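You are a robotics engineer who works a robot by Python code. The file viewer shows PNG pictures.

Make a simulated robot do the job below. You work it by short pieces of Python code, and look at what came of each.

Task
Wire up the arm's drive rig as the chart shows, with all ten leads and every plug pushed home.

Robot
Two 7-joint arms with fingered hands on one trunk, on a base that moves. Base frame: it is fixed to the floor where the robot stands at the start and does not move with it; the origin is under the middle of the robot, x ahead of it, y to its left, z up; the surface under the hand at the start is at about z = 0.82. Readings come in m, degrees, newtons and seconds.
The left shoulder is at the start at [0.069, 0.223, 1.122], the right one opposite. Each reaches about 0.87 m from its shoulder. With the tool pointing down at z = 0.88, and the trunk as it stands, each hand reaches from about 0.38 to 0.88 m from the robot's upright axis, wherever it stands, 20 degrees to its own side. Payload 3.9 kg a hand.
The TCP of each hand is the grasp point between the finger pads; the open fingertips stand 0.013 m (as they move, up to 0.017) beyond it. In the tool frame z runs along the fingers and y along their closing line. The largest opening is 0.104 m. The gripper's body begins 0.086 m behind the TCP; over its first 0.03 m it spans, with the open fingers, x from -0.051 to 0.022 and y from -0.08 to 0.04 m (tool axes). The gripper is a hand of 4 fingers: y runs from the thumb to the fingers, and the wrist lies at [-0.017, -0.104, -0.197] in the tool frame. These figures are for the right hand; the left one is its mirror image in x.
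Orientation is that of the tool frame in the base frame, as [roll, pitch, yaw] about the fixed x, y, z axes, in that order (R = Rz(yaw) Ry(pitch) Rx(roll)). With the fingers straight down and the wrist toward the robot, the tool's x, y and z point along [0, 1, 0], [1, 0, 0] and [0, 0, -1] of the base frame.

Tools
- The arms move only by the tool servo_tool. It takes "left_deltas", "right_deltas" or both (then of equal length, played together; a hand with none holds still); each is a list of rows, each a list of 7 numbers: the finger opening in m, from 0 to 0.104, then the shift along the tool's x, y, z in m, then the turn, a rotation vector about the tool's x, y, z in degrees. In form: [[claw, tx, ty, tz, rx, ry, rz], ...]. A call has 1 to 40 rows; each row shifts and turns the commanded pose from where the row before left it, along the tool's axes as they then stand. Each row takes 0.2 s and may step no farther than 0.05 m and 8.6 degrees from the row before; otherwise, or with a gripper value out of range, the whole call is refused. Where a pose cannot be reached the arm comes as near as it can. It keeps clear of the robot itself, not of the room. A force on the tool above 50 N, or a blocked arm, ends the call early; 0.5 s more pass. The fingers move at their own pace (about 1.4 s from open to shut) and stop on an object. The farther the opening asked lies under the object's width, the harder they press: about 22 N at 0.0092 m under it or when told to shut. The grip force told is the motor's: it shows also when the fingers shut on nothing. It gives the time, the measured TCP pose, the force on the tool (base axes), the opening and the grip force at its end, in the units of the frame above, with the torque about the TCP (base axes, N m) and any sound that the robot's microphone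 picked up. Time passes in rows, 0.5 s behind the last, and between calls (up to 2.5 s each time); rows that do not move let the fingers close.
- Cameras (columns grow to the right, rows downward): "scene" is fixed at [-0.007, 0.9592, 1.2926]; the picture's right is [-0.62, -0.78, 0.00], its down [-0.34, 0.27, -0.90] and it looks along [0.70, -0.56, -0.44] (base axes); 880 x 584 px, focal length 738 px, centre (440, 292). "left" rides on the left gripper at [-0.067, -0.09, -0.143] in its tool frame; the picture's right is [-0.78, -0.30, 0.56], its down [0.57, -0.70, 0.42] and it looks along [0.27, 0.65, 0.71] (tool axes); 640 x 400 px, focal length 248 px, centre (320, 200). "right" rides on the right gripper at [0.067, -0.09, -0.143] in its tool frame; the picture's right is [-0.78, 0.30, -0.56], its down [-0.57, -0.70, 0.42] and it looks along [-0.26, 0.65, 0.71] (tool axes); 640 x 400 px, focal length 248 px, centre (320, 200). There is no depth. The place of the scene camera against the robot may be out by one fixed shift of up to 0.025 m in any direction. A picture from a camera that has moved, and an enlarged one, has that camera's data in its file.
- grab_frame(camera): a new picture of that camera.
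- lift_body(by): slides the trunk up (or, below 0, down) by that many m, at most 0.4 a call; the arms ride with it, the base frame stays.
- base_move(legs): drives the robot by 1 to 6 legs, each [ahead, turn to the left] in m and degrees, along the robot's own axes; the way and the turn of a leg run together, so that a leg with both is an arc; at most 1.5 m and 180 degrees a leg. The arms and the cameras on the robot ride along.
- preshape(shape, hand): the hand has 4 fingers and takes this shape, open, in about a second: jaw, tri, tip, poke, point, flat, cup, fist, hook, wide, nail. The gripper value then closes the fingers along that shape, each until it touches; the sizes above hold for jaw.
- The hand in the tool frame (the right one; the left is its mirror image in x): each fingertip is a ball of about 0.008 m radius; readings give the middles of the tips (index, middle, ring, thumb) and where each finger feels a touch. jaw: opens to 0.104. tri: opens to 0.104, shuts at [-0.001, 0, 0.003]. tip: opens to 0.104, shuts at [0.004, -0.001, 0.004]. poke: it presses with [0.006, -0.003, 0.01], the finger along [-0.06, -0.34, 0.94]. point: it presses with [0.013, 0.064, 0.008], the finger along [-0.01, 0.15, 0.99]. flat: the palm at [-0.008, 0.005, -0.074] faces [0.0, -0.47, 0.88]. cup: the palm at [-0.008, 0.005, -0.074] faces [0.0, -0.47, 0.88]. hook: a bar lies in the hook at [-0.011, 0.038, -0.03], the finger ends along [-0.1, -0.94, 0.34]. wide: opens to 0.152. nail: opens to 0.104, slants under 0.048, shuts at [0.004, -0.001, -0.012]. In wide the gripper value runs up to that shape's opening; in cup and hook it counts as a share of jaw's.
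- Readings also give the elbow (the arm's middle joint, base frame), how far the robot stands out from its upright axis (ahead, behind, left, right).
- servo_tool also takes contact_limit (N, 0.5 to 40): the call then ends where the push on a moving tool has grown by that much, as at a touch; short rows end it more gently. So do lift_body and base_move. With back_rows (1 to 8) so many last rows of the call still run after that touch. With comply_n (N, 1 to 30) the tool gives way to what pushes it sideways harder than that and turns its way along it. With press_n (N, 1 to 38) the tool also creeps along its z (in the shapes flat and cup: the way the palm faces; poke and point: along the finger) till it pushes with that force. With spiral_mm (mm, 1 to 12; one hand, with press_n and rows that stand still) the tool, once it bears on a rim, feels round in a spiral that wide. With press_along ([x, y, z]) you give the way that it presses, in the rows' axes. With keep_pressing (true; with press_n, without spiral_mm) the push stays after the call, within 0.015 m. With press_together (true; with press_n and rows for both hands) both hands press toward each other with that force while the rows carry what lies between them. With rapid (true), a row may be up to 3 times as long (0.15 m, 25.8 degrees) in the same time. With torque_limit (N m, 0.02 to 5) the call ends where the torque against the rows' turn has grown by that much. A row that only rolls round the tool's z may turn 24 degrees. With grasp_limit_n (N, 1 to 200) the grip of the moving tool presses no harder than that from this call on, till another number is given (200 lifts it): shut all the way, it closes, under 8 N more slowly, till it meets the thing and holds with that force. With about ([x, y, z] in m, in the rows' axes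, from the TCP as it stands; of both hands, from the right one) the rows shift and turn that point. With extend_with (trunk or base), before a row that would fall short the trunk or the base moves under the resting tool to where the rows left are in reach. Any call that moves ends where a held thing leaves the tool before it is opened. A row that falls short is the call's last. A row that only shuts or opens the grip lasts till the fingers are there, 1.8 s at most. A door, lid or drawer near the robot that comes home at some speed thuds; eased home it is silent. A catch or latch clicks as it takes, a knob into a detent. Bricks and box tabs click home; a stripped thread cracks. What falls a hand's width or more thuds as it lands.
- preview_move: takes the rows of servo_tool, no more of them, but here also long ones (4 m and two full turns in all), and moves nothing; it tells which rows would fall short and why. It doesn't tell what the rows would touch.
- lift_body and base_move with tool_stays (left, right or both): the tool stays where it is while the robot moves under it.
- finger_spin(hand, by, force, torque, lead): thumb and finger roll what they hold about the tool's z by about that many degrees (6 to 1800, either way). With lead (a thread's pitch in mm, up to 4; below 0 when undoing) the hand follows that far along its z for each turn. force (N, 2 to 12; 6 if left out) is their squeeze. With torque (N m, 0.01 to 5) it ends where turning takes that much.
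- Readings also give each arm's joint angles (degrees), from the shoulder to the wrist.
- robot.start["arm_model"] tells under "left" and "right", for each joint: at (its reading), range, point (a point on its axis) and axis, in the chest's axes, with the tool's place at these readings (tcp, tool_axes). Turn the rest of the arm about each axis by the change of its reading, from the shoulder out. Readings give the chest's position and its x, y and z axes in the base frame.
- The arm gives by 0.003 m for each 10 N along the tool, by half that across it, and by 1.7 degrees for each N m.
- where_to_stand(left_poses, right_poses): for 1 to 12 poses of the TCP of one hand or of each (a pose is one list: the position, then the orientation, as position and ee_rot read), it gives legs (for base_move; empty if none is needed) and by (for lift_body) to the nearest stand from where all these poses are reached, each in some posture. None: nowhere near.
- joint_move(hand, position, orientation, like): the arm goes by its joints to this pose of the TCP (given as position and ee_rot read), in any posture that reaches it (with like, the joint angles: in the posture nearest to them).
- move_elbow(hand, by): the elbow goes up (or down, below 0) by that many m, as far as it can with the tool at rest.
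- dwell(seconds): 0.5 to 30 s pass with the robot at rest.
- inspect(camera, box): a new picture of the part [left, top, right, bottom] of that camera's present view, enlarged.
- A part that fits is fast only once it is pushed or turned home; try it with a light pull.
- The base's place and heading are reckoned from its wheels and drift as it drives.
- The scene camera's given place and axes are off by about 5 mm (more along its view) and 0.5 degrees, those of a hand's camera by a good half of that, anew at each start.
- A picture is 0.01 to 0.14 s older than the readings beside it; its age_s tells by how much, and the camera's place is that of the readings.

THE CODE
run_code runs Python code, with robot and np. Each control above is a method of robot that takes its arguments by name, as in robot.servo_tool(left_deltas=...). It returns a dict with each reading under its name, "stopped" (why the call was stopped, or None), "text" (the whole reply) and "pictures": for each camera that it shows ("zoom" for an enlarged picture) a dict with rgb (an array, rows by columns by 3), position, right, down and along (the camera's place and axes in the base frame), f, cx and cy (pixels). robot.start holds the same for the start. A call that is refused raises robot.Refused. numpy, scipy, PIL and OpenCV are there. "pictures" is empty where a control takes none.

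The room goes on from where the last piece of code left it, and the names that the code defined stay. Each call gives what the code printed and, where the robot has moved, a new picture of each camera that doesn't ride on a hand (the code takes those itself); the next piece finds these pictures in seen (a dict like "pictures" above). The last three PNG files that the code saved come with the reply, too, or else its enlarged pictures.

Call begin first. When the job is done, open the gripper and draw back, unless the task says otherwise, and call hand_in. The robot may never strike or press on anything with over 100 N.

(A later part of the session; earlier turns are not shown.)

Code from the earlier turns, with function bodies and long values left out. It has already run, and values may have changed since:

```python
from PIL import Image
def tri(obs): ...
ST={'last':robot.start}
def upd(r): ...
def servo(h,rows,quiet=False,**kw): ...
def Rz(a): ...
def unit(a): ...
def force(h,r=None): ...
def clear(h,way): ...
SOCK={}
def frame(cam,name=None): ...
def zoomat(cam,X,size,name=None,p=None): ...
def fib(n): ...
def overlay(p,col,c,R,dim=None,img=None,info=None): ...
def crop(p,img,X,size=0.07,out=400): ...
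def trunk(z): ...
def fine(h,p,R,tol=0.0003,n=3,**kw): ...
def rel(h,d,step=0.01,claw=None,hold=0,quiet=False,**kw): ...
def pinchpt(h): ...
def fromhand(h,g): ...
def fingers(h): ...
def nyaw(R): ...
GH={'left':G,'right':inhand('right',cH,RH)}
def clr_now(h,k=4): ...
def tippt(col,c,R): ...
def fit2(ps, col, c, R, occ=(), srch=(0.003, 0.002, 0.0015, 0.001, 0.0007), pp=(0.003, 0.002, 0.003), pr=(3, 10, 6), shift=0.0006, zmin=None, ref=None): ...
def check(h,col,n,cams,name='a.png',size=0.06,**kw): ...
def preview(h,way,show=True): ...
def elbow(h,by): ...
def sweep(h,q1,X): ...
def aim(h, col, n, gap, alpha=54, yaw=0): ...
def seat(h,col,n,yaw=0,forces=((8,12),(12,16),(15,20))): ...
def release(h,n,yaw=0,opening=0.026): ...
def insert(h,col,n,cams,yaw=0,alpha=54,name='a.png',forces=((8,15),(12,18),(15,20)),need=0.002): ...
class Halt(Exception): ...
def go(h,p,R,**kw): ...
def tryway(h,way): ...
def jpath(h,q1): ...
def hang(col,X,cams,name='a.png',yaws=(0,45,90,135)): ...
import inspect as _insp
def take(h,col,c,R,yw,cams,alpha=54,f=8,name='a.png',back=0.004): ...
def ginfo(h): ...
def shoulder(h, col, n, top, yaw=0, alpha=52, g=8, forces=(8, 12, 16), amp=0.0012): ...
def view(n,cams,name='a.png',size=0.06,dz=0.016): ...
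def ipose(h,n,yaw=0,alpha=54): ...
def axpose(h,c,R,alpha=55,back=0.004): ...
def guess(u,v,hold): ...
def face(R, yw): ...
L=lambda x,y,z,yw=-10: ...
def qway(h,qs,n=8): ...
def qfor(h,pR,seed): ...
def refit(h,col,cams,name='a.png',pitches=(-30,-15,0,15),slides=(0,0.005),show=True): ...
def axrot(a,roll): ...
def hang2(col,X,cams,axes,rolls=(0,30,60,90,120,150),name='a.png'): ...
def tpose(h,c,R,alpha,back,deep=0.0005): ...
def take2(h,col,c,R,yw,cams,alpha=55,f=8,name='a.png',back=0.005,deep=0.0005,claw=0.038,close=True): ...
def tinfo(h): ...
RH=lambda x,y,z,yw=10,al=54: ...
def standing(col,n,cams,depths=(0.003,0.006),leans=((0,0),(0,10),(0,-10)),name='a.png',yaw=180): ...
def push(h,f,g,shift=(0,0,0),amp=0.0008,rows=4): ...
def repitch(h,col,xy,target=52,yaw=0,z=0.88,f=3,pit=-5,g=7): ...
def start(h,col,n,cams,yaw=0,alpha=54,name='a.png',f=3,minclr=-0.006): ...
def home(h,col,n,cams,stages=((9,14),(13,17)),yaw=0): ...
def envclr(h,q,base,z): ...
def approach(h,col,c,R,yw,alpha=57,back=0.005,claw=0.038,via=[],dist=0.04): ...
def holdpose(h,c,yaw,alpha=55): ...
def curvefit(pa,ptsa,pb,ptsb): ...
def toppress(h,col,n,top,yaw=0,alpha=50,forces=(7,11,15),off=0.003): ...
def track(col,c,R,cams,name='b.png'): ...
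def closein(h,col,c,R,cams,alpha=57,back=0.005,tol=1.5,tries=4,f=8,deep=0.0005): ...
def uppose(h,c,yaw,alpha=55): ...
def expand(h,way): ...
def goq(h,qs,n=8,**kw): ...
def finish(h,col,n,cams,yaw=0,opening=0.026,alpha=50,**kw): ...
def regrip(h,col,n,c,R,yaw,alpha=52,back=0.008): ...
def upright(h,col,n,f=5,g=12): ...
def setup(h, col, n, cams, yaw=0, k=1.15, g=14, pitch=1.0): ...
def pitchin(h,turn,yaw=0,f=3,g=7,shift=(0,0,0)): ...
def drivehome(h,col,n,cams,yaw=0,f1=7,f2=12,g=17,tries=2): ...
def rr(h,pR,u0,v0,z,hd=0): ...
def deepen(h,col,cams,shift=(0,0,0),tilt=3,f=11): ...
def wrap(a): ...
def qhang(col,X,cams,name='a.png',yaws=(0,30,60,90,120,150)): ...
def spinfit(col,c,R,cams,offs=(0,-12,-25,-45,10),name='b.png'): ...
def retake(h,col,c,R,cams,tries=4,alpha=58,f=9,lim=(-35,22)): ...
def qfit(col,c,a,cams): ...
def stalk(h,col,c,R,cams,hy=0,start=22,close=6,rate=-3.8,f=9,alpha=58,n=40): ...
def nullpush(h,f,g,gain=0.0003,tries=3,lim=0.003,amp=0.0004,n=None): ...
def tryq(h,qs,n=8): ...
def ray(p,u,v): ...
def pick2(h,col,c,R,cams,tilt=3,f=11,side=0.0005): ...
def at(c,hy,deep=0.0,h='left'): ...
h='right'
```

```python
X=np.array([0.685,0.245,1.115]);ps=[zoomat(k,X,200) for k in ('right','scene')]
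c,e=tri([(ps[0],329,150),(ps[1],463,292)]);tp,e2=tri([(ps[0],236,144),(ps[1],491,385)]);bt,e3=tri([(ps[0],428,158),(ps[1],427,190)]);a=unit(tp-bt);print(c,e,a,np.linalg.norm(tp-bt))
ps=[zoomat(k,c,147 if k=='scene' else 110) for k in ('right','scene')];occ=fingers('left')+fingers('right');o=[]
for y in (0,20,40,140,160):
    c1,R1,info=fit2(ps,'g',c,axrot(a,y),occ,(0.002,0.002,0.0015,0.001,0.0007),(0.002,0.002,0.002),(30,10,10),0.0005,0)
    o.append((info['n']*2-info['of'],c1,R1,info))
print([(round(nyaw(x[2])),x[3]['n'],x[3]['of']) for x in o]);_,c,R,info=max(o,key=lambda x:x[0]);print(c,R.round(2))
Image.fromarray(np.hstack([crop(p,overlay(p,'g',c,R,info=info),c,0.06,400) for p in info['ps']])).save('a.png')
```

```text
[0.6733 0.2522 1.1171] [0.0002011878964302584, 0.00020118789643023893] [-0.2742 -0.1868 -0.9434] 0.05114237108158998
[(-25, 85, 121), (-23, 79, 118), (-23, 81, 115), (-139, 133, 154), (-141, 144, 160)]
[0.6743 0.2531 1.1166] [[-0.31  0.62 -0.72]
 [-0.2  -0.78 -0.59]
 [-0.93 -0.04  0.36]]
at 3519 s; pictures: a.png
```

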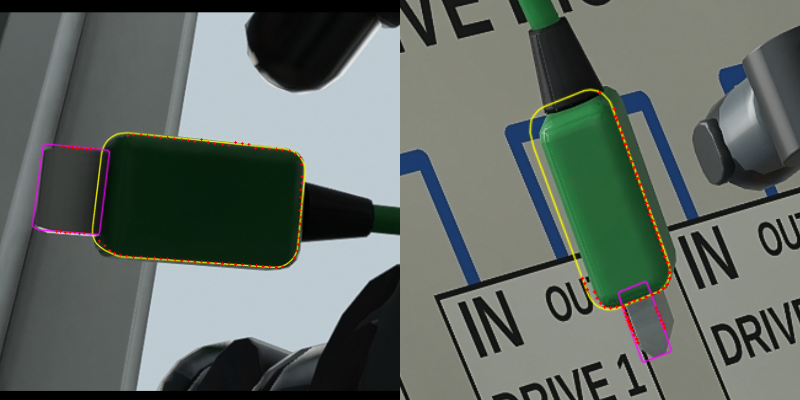

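```python
c=np.array([0.6733,0.2522,1.1171]);nn=-Rz(32)@[1,0,0];nn=unit(nn-a*(a@nn));R=np.array([a,np.cross(nn,a),nn]).T
p,Rt=tpose(h,c,R,55,0.005,0.0);fw=-R[:,2]
go(h,p-fw*0.035,Rt,step=0.01,claw=0.036,minclr=0.04);go(h,p-fw*0.001,Rt,step=0.006,minclr=0.04);fine(h,p,Rt,tol=0.0006,n=2);upd(robot.dwell(seconds=1))
ps=[zoomat(k,c,147 if k=='scene' else 110) for k in ('right','scene')]
Image.fromarray(np.hstack([crop(p,overlay(p,'g',c,R),c,0.06,500) for p in ps])).save('a.png')
c1,R1,info=track('g',c,R,['right','scene'],'b.png');print((R.T@(c1-c)*1000).round(1))
```

```text
right err 2.8 0.4 q [ 67  72 -73 116 119 -28 -82] F [ 0.1  0.  -0.1] w 0.0354 clr 0.133 palm other fore now 0.239 thumb
right err 1.5 0.3 q [ 66  66 -72 110 118 -30 -83] F [-0.3  0.1  0.1] w 0.0354 clr 0.132 palm other fore now 0.228 thumb
plug [0.6755 0.2527 1.1185] [-0.3  -0.18 -0.94] -148 128 / 145
[-2.   0.8 -1.6]
at 3526 s; pictures: scene, a.png, b.png
```

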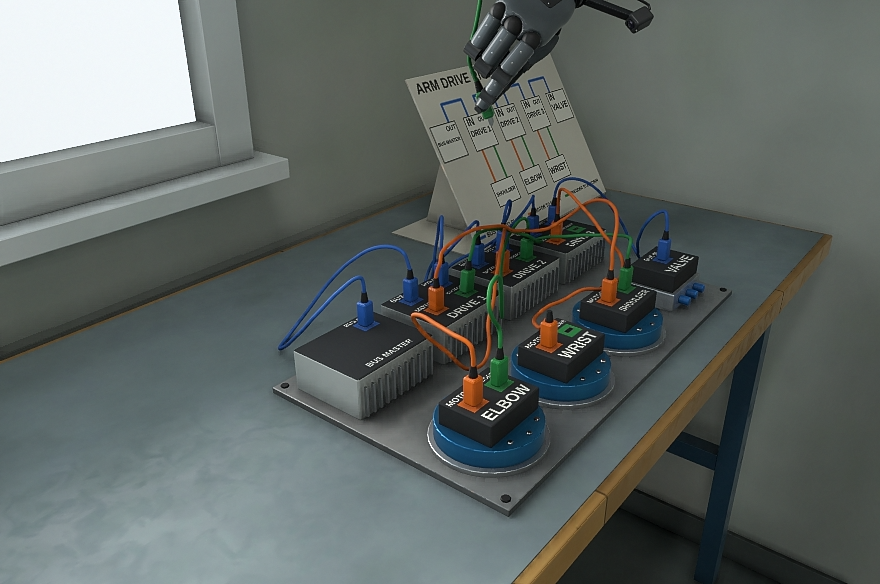

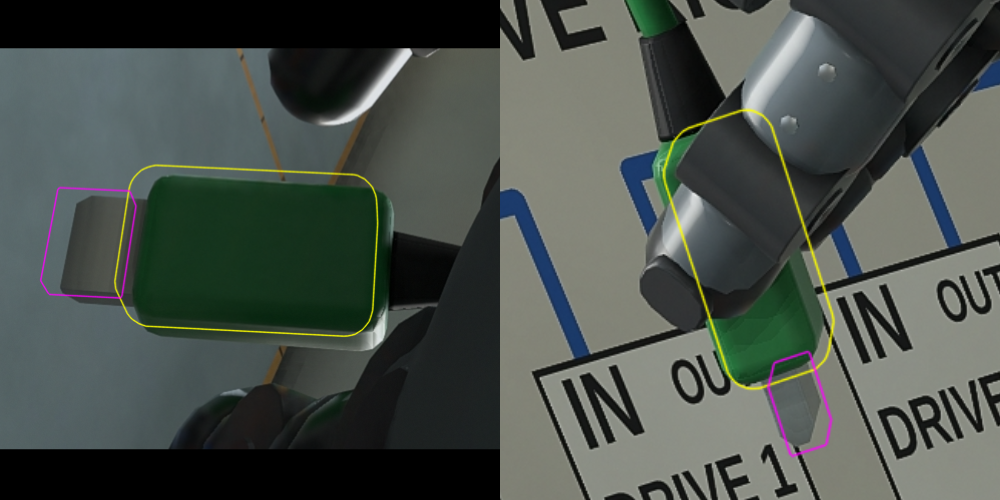

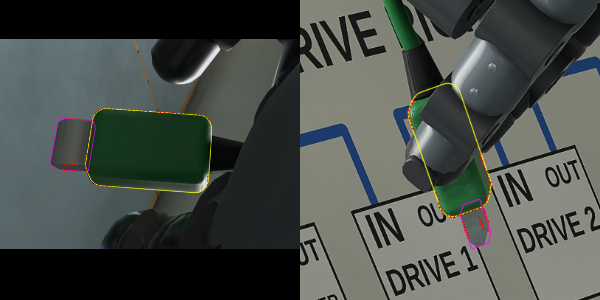

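```python
out=closein(h,'g',c1,R1,['right','scene'],alpha=55,deep=0.0,f=9,tol=1.2)
print(out if out is True else 'not closed')
```

```text
plug [0.6791 0.2518 1.1183] [-0.3  -0.18 -0.94] -148 133 / 147
off [-0.2  1.9 -2.9]
plug [0.6824 0.251  1.1184] [-0.29 -0.17 -0.94] -148 124 / 142
off [-0.3  2.4 -3. ]
plug [0.686  0.2513 1.1184] [-0.29 -0.16 -0.94] -150 133 / 146
off [-2.5  1.6 -3.6]
plug [0.6896 0.2524 1.12  ] [-0.27 -0.19 -0.94] -150 89 / 104
off [-2.5  0.7 -2.1]
not closed
at 3532 s; pictures: scene, b.png
```

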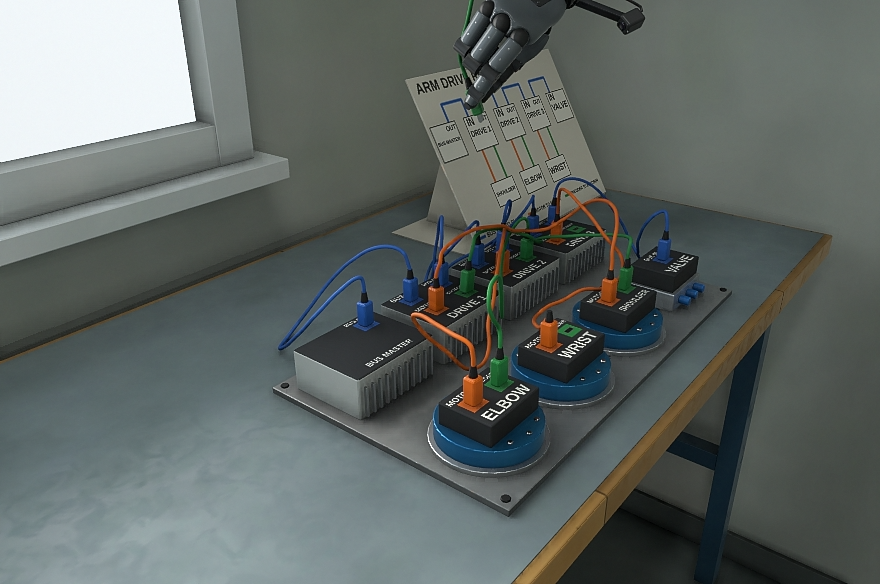

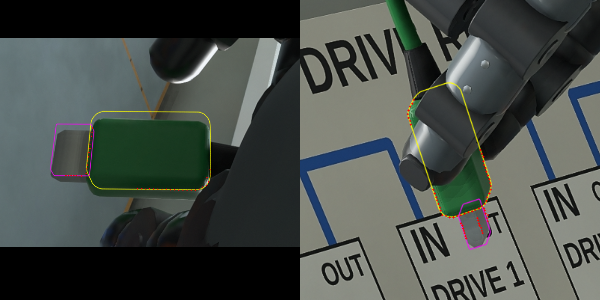

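```python
c=np.array([0.6765,0.2527,1.1185]);R=R1
go(h,*tpose(h,c,R,61,0.005,0.0),step=0.005,minclr=0.04,show=False);upd(robot.dwell(seconds=3))
c1,R1,info=track('g',c,R,['right','scene'],'b.png')
out=closein(h,'g',c1,R1,['right','scene'],alpha=61,deep=0.0,f=9,tol=1.2,tries=3)
print(out if out is True else 'not closed')
```

```text
plug [0.676  0.2515 1.1182] [-0.32 -0.21 -0.93] -149 125 / 141
plug [0.6759 0.2515 1.1168] [-0.32 -0.2  -0.93] -149 134 / 148
off [ 2.3 -0.5 -2.1]
plug [0.6768 0.253  1.1184] [-0.3  -0.19 -0.94] -148 123 / 141
off [-2.   1.5  1.2]
right p [0.6785 0.2559 1.1258] F [0.1 0.1 0. ] w 0.0115 g 9.2 i--t stop  {}
tip [0.6774 0.254  1.1192] axis [-0.241 -0.267 -0.933] nyaw -144.5 108 / 133 sd [0.3 0.4 0.2 0.5 0.4 0.9] shift [0.7 1.1] align []
right alpha 58.9 side tilt -5.6 normal vs closing -4.3 pinch in plug [-1.9 -0.8 -0.2]
contacts in plug [array([ -3.4, -12.5,  -1.6]), array([-2.8,  6.3,  0.2])]
True
at 3542 s; pictures: scene, b.png, a.png
```

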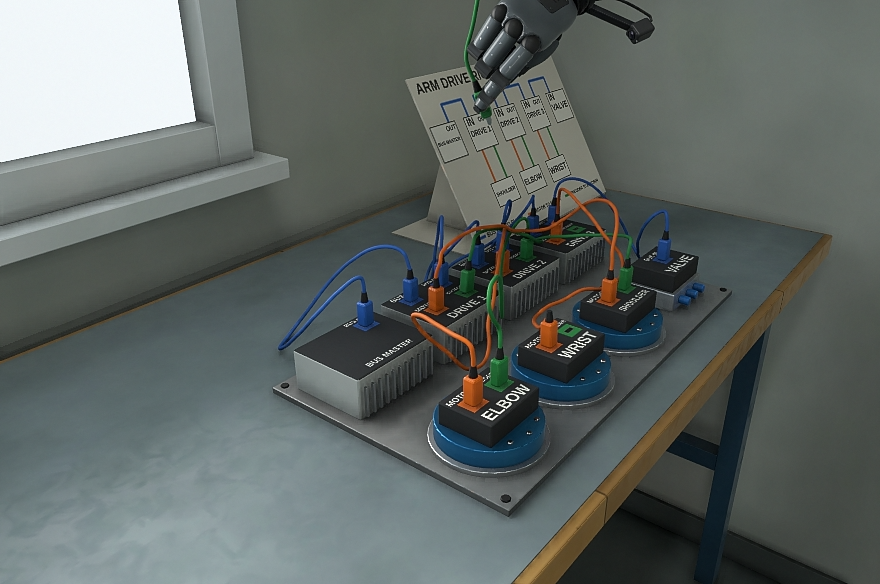

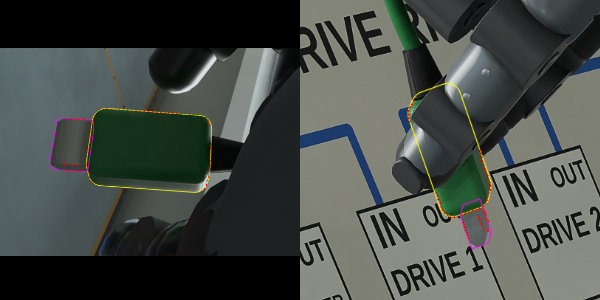

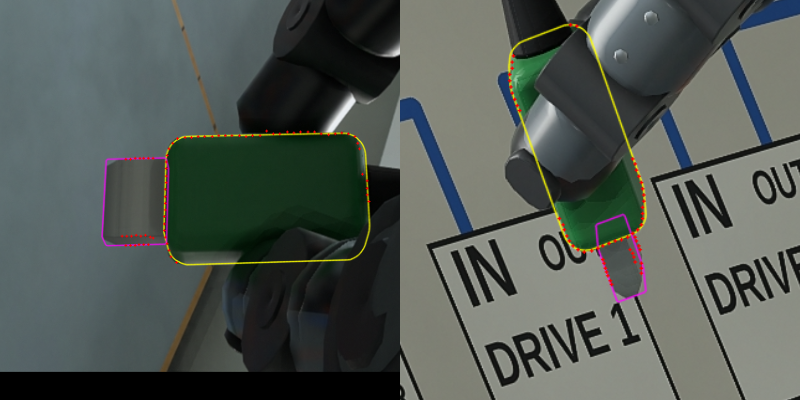

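```python
r=go('right',*RH(.68,.20,1.16,10,56),step=0.01)
r=go('left',*L(.70,.32,1.39,-5),step=0.012,minclr=0.05)
r=go('right',*RH(.68,.03,1.13,0,56),step=0.012)
r=go('left',*L(.69,.26,1.26,-5),step=0.012,minclr=0.05)
trunk(1.32)
p=frame('left');Image.fromarray(p['rgb']).resize((960,600)).save('b.png')
c,R=refit('left','g',['left','scene'],pitches=(-10,0,10),slides=(0,),name='c.png');tinfo('left')
c,R=refit(h,'g',['right','left','scene'],pitches=(-10,0,10),slides=(0,));tinfo(h)
```

```text
right err 1.6 0.3 q [ 27  69 -46 126  33 -15 -23] F [ 0.3  0.1 -0.1] w 0.0114 clr 0.141 palm other fore now 0.226 elbow
left err 2.0 0.4 q [ 128   76 -123  121   12  -10   54] F [-0.1  0.5 -0.1] w 0.0112 clr 0.179 fore other palm now 0.444 elbow
right err 1.2 0.3 q [  5  83 -32 119  33   2 -20] F [0.2 0.  0. ] w 0.0114 clr 0.165 elbow wallR now 0.195 elbow
left err 0.2 0.3 q [ 101   63 -108  118   -8  -27   62] F [0.2 0.  0.1] w 0.0101 clr 0.178 mcp other palm now 0.338 cam
chest [0.093  0.3043 1.3208] None
[140, 139, 139]
left alpha 57.7 side tilt -5.4 normal vs closing 0.2 pinch in plug [-7.3  1.6 -0.9]
contacts in plug [array([-7.5, 10.3, -1.4]), array([-7.1, -8.1, -0.6])]
[114, 116, 66]
right alpha 59.1 side tilt -6.7 normal vs closing -3.4 pinch in plug [-2.7  1.9  0.5]
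contacts in plug [array([-5.2, -9.4, -1.7]), array([-4.1,  9.1,  1.2])]
at 3557 s; pictures: scene, b.png, c.png, a.png
```

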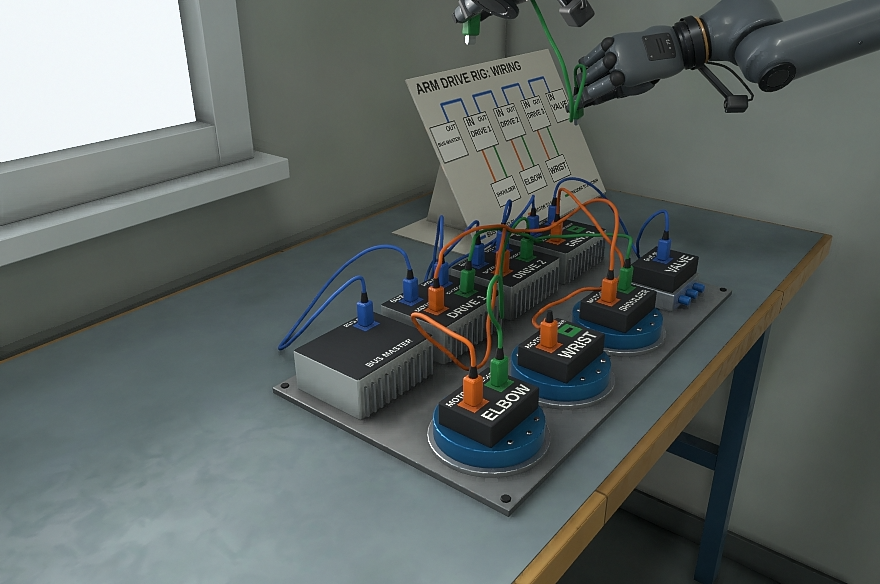

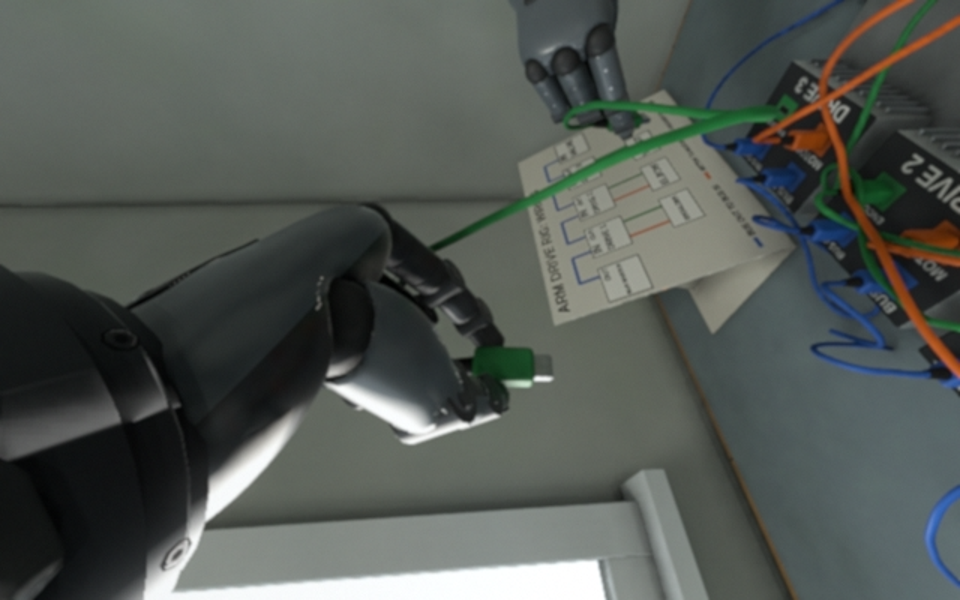

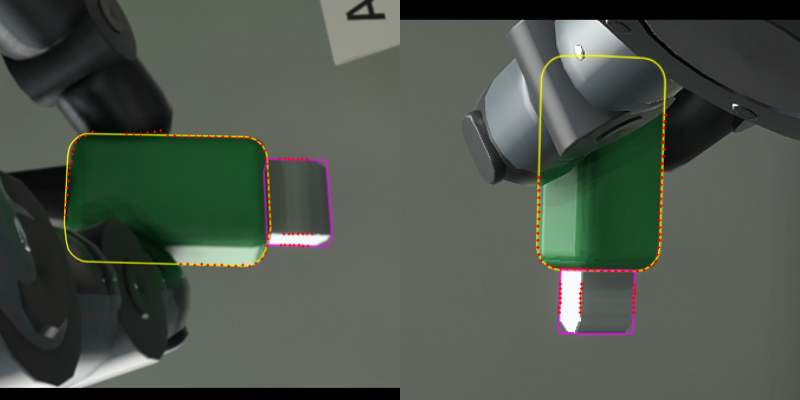

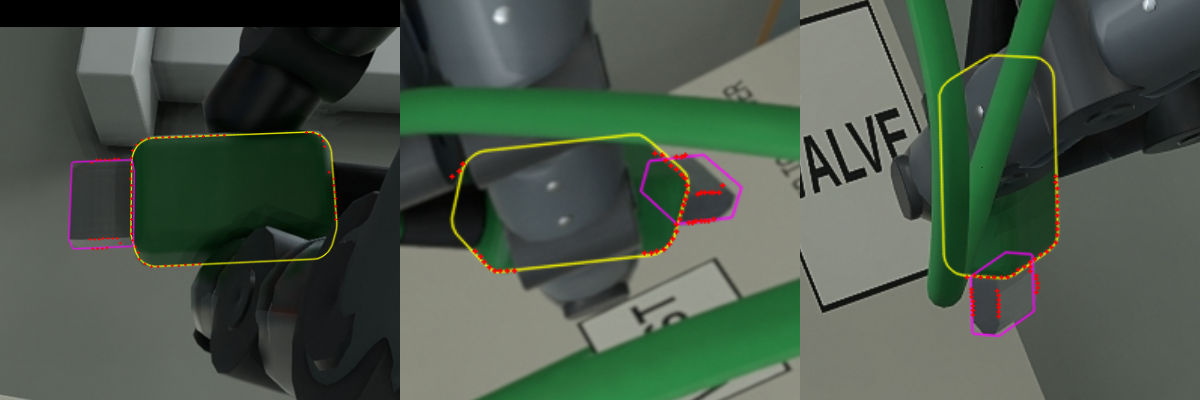

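```python
n='D3_enc'
p,Rt=aim(h,'g',n,-0.009,57,0);way=expand(h,[aim(h,'g',n,0.07,57,0),(p,Rt)]);print(preview(h,way,show=False)['text'][:40],clear(h,way))
r=go(h,*aim(h,'g',n,0.08,57,0),step=0.01)
r=go('left',*L(.69,.22,1.15,-5),step=0.012)
r=go(h,*aim(h,'g',n,0.03,57,0),step=0.008)
c,R,ps=check(h,'g',n,['right','left','scene'],'b.png')
out=start(h,'g',n,['right','left','scene'],yaw=0,alpha=57)
```

```text
every row is in reach
right fingertips a ((np.float64(0.018), 'thumb', 'drives', 4, 5), (array([ 13.4127,  63.4159, -53.0369,  84.1868,  33.9815,  27.0219, -28.64  ]), np.float64(0.00011264866762943132)))
right err 2.2 0.3 q [  9  74 -44 100  36  19 -24] F [-0.1  0.  -0.3] w 0.0114 clr 0.096 cam plugs now 0.096 cam
left err 0.9 0.2 q [  94   52 -108  112  -14  -32   66] F [ 0.  -0.4 -0.6] w 0.0101 clr 0.217 mcp other palm now 0.228 cam
right err 2.9 0.3 q [ 10  69 -48  92  33  23 -26] F [-0.5 -0.   0.1] w 0.0114 clr 0.057 thumb drives now 0.058 thumb
tip [-1.5 -0.9 32.6] axis [-0.038 -0.018 -0.999] nyaw 179.8 118 / 150 sd [0.4 0.2 0.1 0.5 0.4 0.9] shift [-0.1  0.6  0.7  0.5] align [None, None, array([-0. , -0.2])]
right err 1.3 0.3 q [ 12  66 -50  88  33  26 -26] F [ 0.2 -0.  -0.2] w 0.0114 clr 0.037 thumb drives now 0.037 thumb
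tip [ 0.6 -0.6 11.1] axis [-0.063 -0.003 -0.998] nyaw 178.5 136 / 154 sd [0.4 0.2 0.1 0.5 0.5 1. ] shift [-0.2  0.5  0.5 -0.1] align [array([ 0.5, -1.3]), None, array([ 0.1, -0.2])]
tip [-1.5  0.2  3.2] axis [-0.063 -0.003 -0.998] nyaw -179.0 126 / 144 sd [0.4 0.2 0.1 0.5 0.6 0.9] shift [-0.1  0.8  0.6 -0.1] align [array([ 1.9, -0.1]), None, None]
[(np.float64(0.029), 'thumb', 'drives'), (np.float64(0.045), 'cam', 'motors')]
right p [ 0.6953 -0.0274  0.9089] F [0.7 0.7 2.6] w 0.0114 g 9.1 i--t stop  {}
moved mm [ 0.5  1.7 -5.4] planned [-0.2 -0.3  0. ]
tip [ 0.1  0.7 -2. ] axis [-0.001 -0.011 -1.   ] nyaw -178.6 103 / 126 sd [0.4 0.2 0.1 0.5 0.7 1.1] shift [ 0.3  0.7  0.6 -0.6] align [None, None, None]
[(np.float64(0.022), 'thumb', 'drives'), (np.float64(0.044), 'cam', 'motors')]
at 3571 s; pictures: scene, b.png, a.png
```

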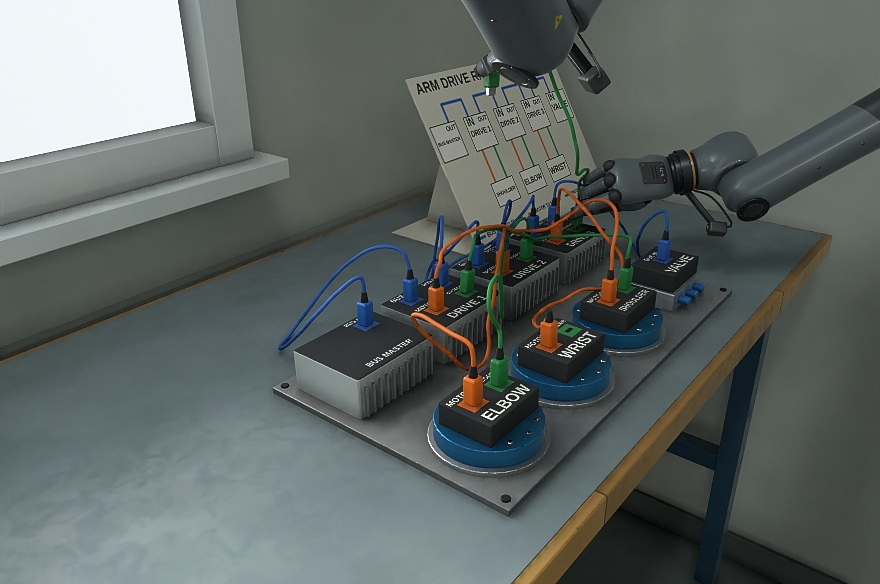

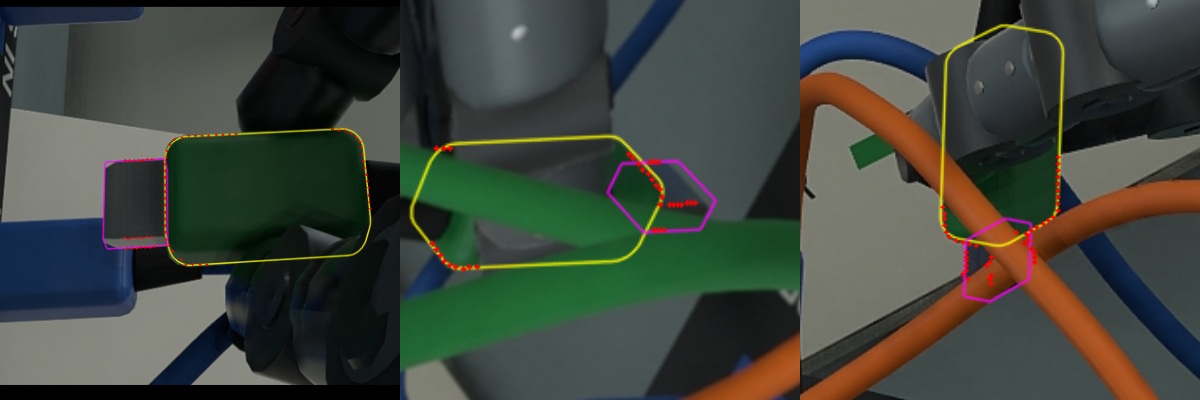

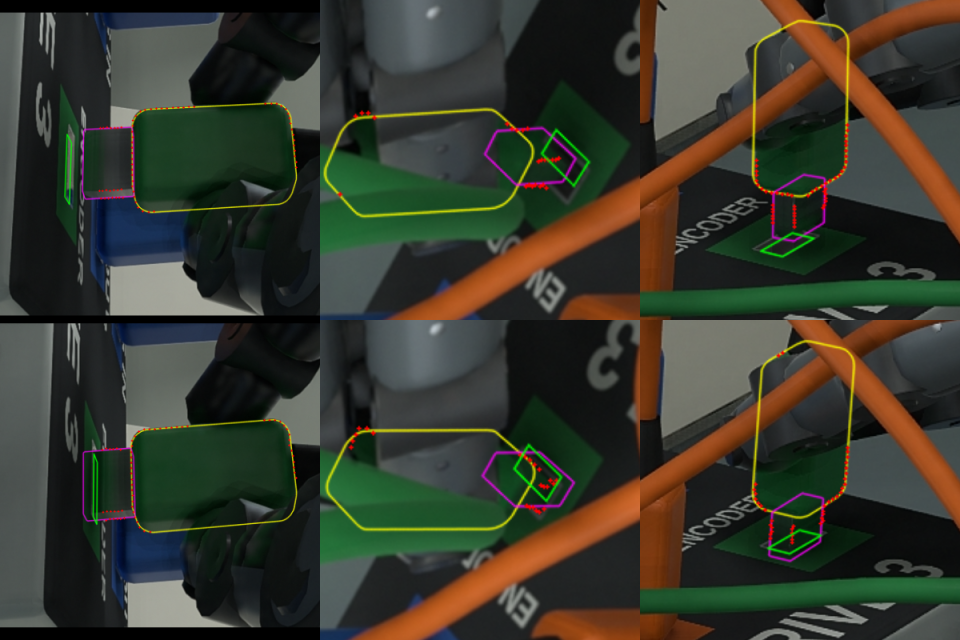

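```python
r=push(h,8,13,(0,-0.001,0),amp=0.0005)
c,R=standing('g',n,['right','scene'],depths=(0.003,0.006),leans=((0,0),(0,-5)),name='b.png')
i,t=pinchpt(h);print('index',((i-SOCK[n])*1000).round(1),'thumb',((t-SOCK[n])*1000).round(1))
```

```text
right p [ 0.6952 -0.0283  0.9034] F [0.3 0.5 7.6] w 0.013 g 13.1 i--t stop  {}
moved mm [-0.  -0.9 -5.5]
[61, 31, 61, 47]
tip [-0.6  1.4 -3.9] axis [ 0.022 -0.037 -0.999] nyaw -178.9 68 / 75
index [ 0.1 16.1 20.6] thumb [ -0.8 -12.3  20.4]
at 3575 s; pictures: scene, b.png
```

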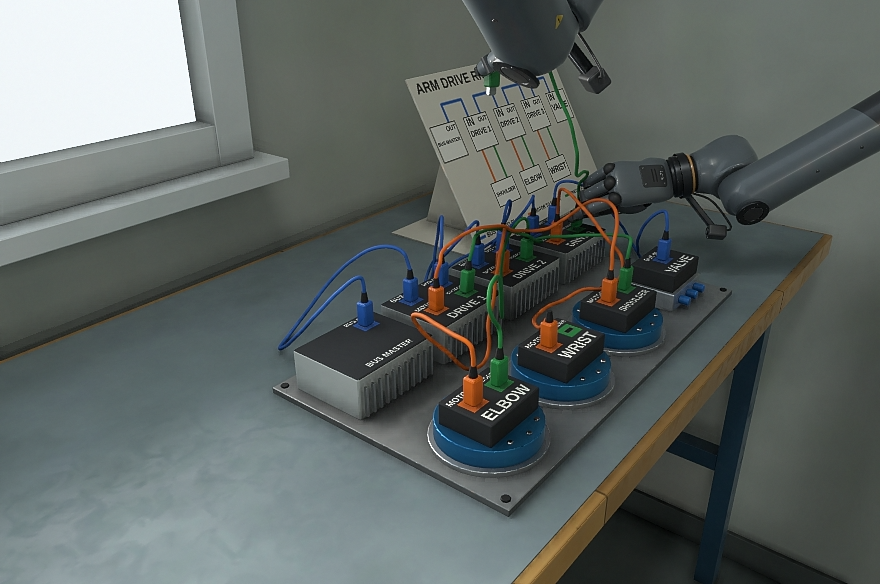

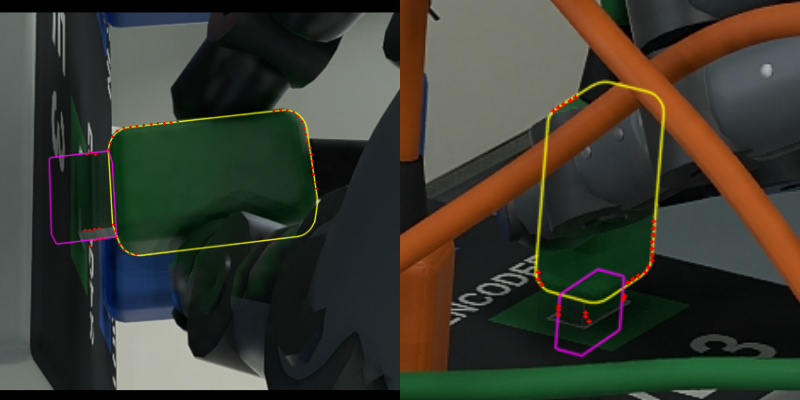

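```python
r=push(h,12,17,(0.0005,-0.0012,0),amp=0.0005)
c,R=standing('g',n,['right','scene'],depths=(0.005,0.0085),leans=((0,0),(0,-5)),name='a.png');clr_now(h,2)
i,t=pinchpt(h);print('index',((i-SOCK[n])*1000).round(1),'thumb',((t-SOCK[n])*1000).round(1))
```

```text
right p [ 0.6963 -0.0289  0.9003] F [0.4 1.9 9.7] w 0.0125 g 17.0 i--t stop  {'heard': 'snap'}
moved mm [ 1.1 -0.6 -3.1]
[17, 7, 33, 33]
tip [ -0.5   1.2 -10.1] axis [ 0.014 -0.019 -1.   ] nyaw -179.8 45 / 57
[(np.float64(0.014), 'thumb', 'drives'), (np.float64(0.04), 'palm', 'motors')]
index [ 1.2 15.5 17.5] thumb [  0.4 -12.8  17.3]
at 3579 s; pictures: scene, a.png
```

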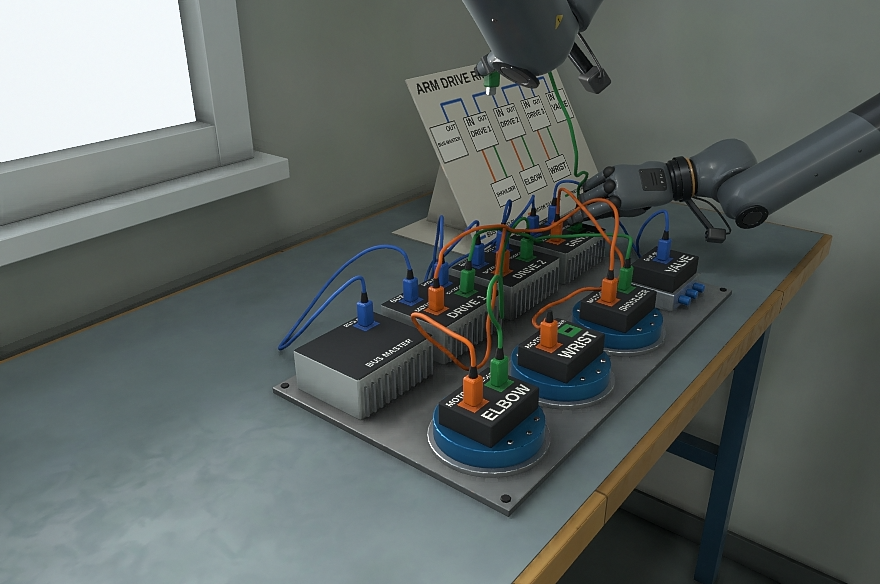

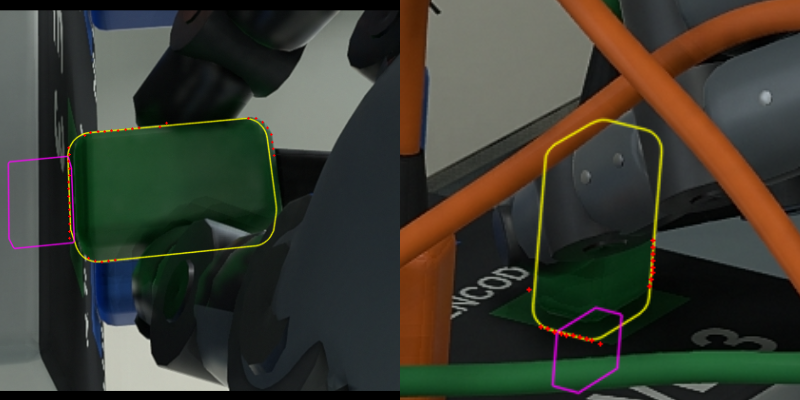

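```python
release('right',n,yaw=0,opening=0.028)
r=go('right',*RH(.60,-.08,1.07,30,45),step=0.012)
view(n,['right','left','scene'],'b.png')
h='left';n='W_enc'
r=go(h,*L(.56,.25,1.08,-5),step=0.012)
r=elbow('left',-0.2)
c,R=refit(h,'g',['left','right','scene'],pitches=(-10,0,10),slides=(0,));tinfo(h)
```

```text
eased F [0.8 2.4 0.6] [ 0.6968 -0.0297  0.9014]
right p [ 0.6342 -0.0309  0.9776] F [-0.4 -0.7  0.1] w 0.0297 g 0.0  stop  {}
right err 2.3 0.2 q [ 24  97 -58  88  -4  63  14] F [ 0.1 -0.   0.4] w 0.0297 clr 0.124 palm plugs now 0.176 fore
left err 1.3 0.3 q [  84   55 -115  131  -28  -53   65] F [0.1 0.3 0.3] w 0.0101 clr 0.168 thumb plugs now 0.17 thumb
elbow [0.3287 0.7062 1.1523] [ 32  48 -71 132 -18 -47  15] None
[8, 78, 76]
left alpha 53.1 side tilt -4.0 normal vs closing -3.2 pinch in plug [-5.7  1.6 -1.2]
contacts in plug [array([-6. , 10.5, -2.5]), array([-6.4, -8.8, -1.3])]
at 3595 s; pictures: scene, b.png, a.png
```

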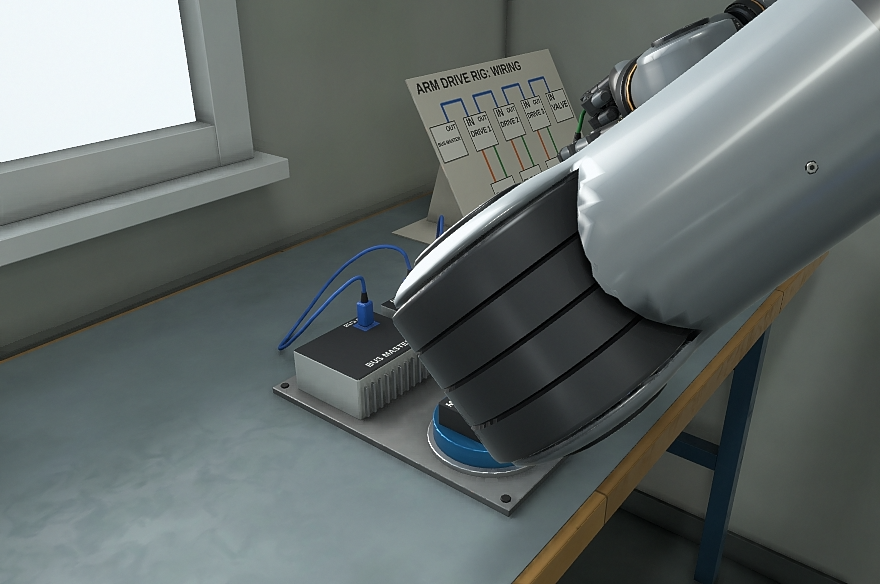

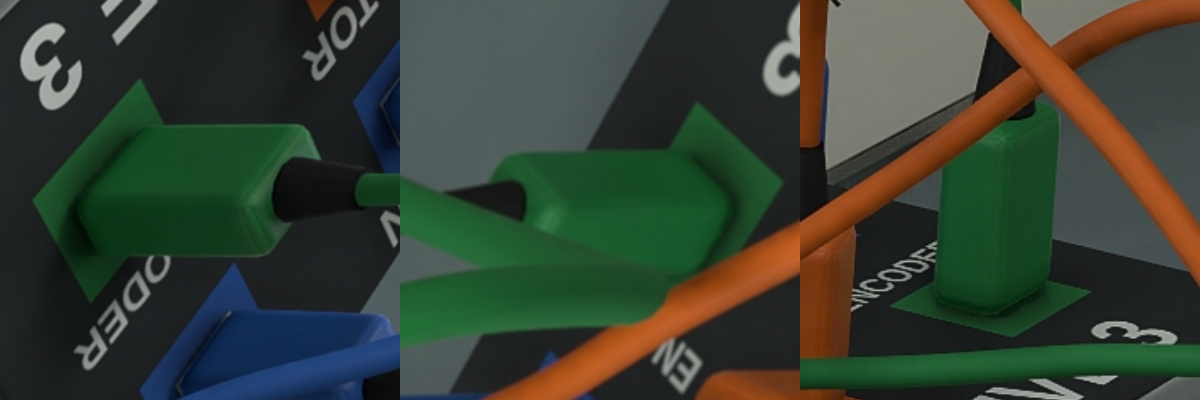

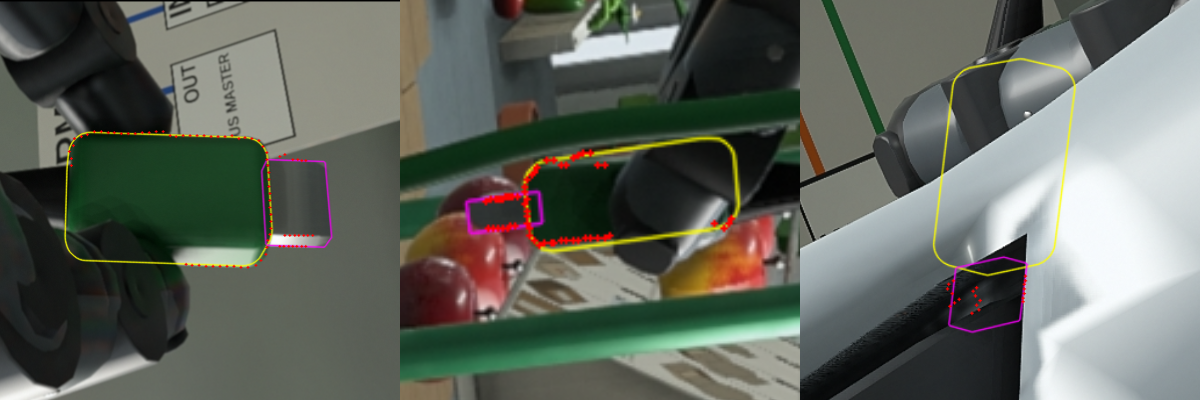

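```python
r=elbow('left',-0.12)
r=go(h,*aim(h,'g',n,0.05,56,0),step=0.008,contact_limit=4)
c,R=refit(h,'g',['left','right','scene'],pitches=(-6,0,6),slides=(0,));tinfo(h);print((tippt('g',c,R)-SOCK[n])*1000,force(h))
p=frame('right');Image.fromarray(p['rgb']).resize((960,600)).save('b.png')
```

```text
elbow [0.1768 0.5834 1.035 ] [ -2  16 -49 133  -5 -50 -40] None
left err 2.3 0.3 q [-18  10 -48 116 -22 -25 -33] F [0.2 0.2 0.2] w 0.0101 clr 0.059 thumb plugs now 0.06 thumb
[95, 89, 90]
left alpha 55.9 side tilt -4.3 normal vs closing -0.9 pinch in plug [-7.2  0.5 -1.4]
contacts in plug [array([-7.2,  8.7, -2.8]), array([-7.5, -9.1, -1.3])]
[-1.7139 -3.2933 48.4073] [0.2223 0.1799 0.2   ]
at 3602 s; pictures: scene, a.png, b.png
```

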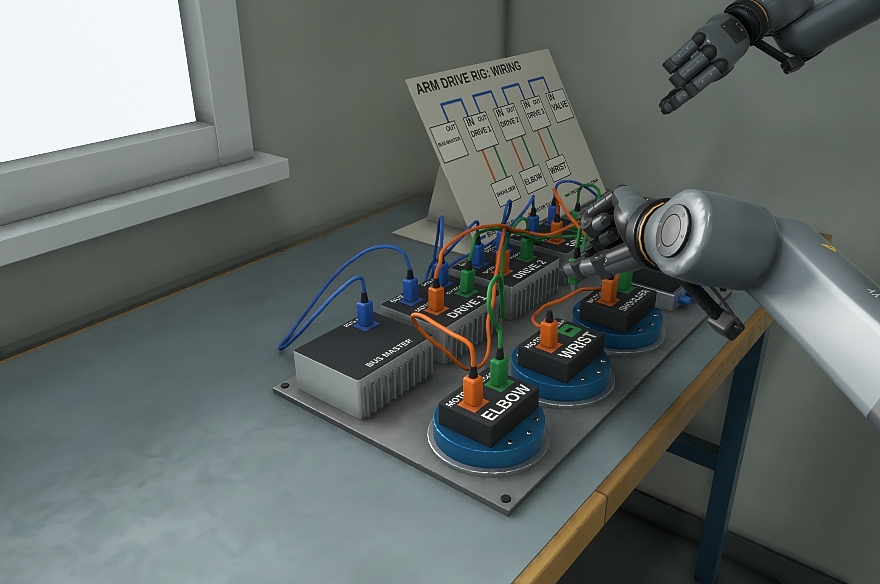

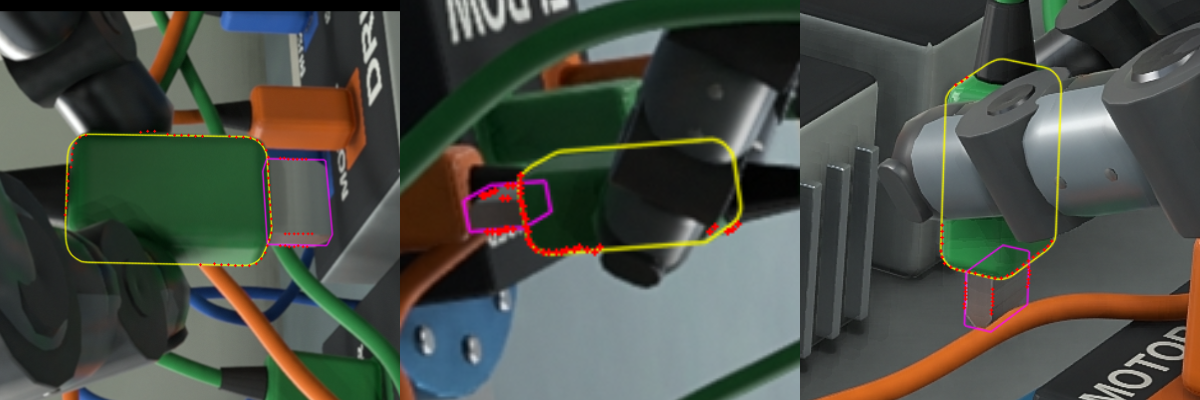

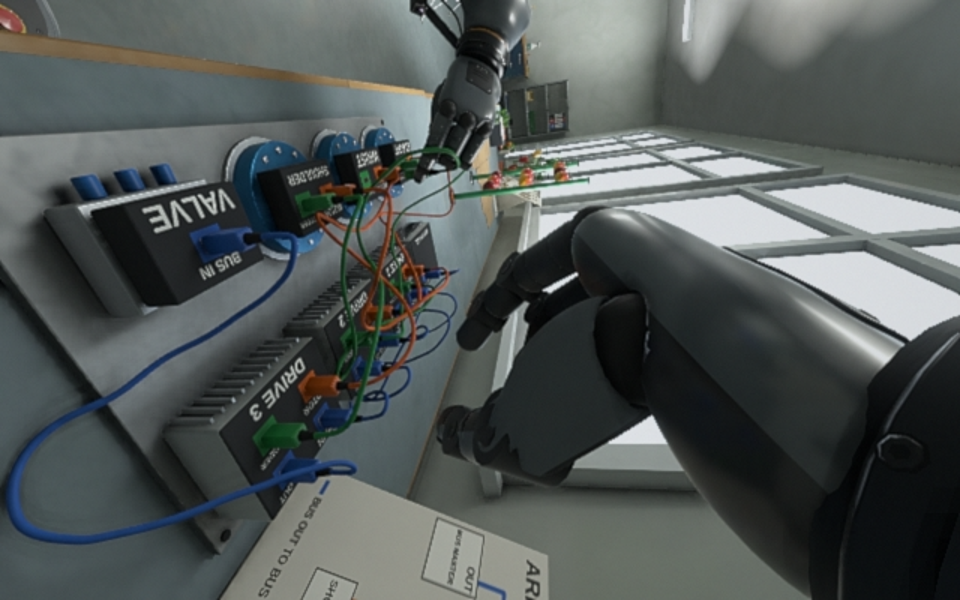

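```python
out=start(h,'g',n,['left','scene'],yaw=0,alpha=56)
```

```text
left err 0.7 0.1 q [-20  11 -46 110 -23 -14 -34] F [ 0.   0.6 -0. ] w 0.0101 clr 0.031 thumb plugs now 0.033 thumb
tip [-0.7 -1.  13.4] axis [-0.001  0.006 -1.   ] nyaw -179.0 118 / 124 sd [0.6 0.3 0.1 0.7 0.6 1.1] shift [-0.2 -0.1] align [array([0. , 1.1]), array([-0.3, -0.3])]
tip [-0.5  1.9  1.8] axis [-0.001  0.008 -1.   ] nyaw -179.4 108 / 116 sd [0.6 0.3 0.1 0.7 0.6 1.1] shift [ 0.1 -0.1] align [None, None]
[(np.float64(0.027), 'thumb', 'plugs'), (np.float64(0.054), 'palm', 'plugs')]
left p [0.5461 0.261  0.914 ] F [-0.1  0.5  2.7] w 0.0101 g 8.8 i--t stop  {}
moved mm [ 1.5 -2.1 -2.7] planned [ 0.5 -1.7  0. ]
tip [-0.9  2.1  0.9] axis [-0.017  0.034 -0.999] nyaw 180.0 111 / 122 sd [0.6 0.3 0.1 0.6 0.6 1.1] shift [ 0.3 -0.2] align [None, None]
[(np.float64(0.026), 'thumb', 'plugs'), (np.float64(0.053), 'palm', 'plugs')]
at 3608 s; pictures: scene, a.png
```

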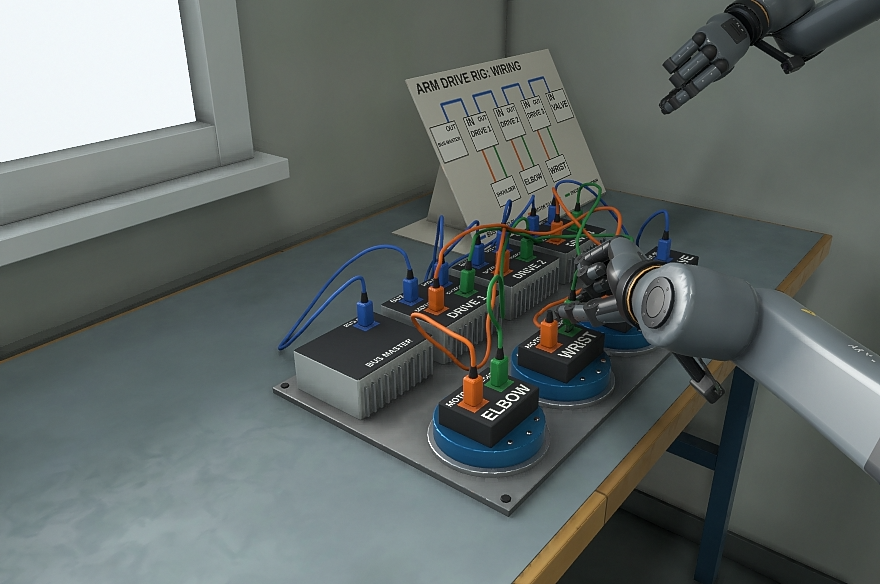

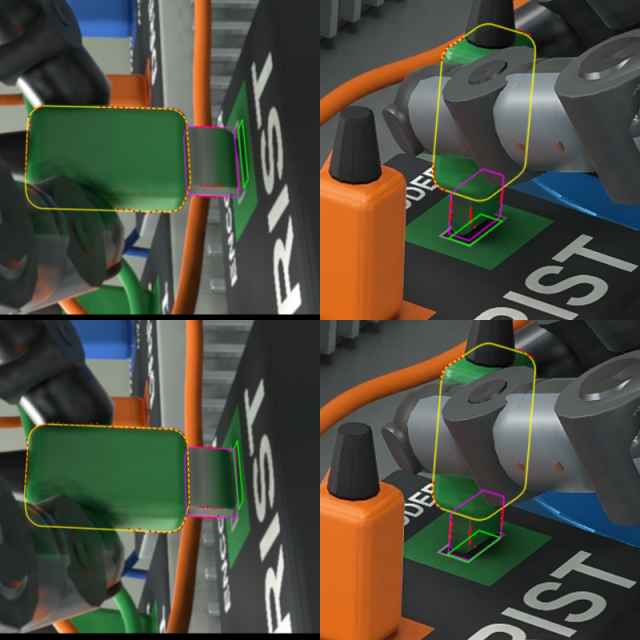

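```python
r=push(h,2.5,9,(0.0,-0.001,0),amp=0.001)
c,R=standing('g',n,['left','scene'],depths=(0.0,0.003),leans=((0,0),(0,4)),name='a.png')
i,t=pinchpt(h);print('index',((i-SOCK[n])*1000).round(1),'thumb',((t-SOCK[n])*1000).round(1))
```

```text
left p [0.5461 0.2603 0.9138] F [-0.4  0.7  1.6] w 0.0101 g 8.6 i--t stop  {}
moved mm [ 0.  -0.7 -0.2]
[103, 102, 36, 29]
tip [-0.3  1.8  0.5] axis [-0.012  0.059 -0.998] nyaw 178.7 107 / 111
index [  1.2 -13.8  29. ] thumb [ 2.5 14.3 29.8]
at 3612 s; pictures: scene, a.png
```

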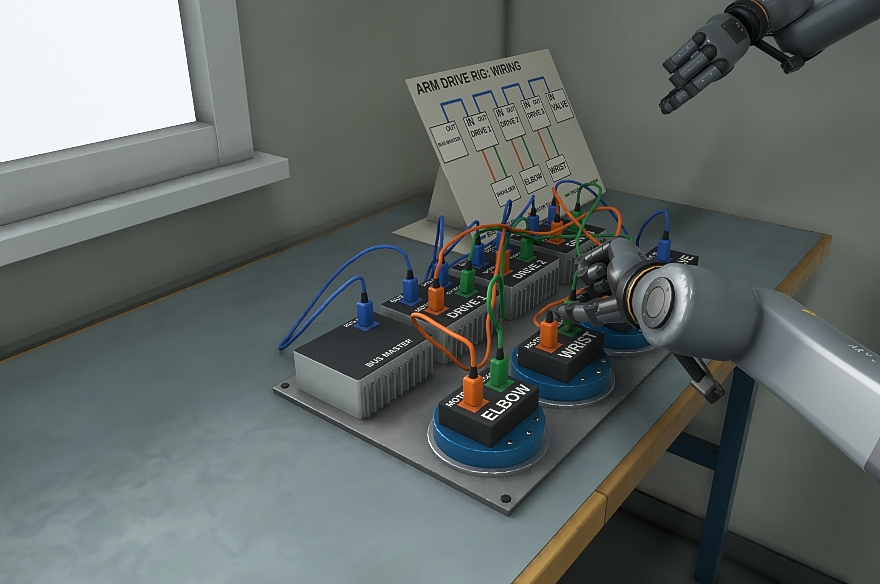

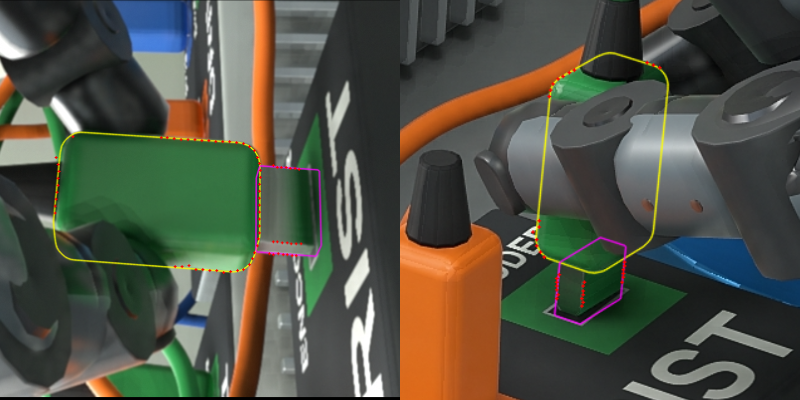

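```python
r=rel(h,[0,0,0.0025],step=0.002,hold=2)
def closeup(n,cams,name='b.png'):
    X=SOCK[n]+[0,0,0.003];ims=[]
    for k in cams:
        p=zoomat(k,X,147 if k=='scene' else 70);ims.append(crop(p,p['rgb'],X,0.03,550))
    Image.fromarray(np.hstack(ims)).save(name)
closeup(n,['left','scene'])
c,R,ps=check(h,'g',n,['left','scene'],'a.png')
```

```text
left p [0.5457 0.2602 0.916 ] F [0.1 0.2 0.4] w 0.0101 g 9.0 i--t stop  {}
tip [0.1 1.3 1.4] axis [-0.007  0.033 -0.999] nyaw 179.2 108 / 115 sd [0.6 0.3 0.1 0.7 0.6 1.1] shift [ 0.3 -0.5] align [None, None]
at 3613 s; pictures: scene, b.png, a.png
```

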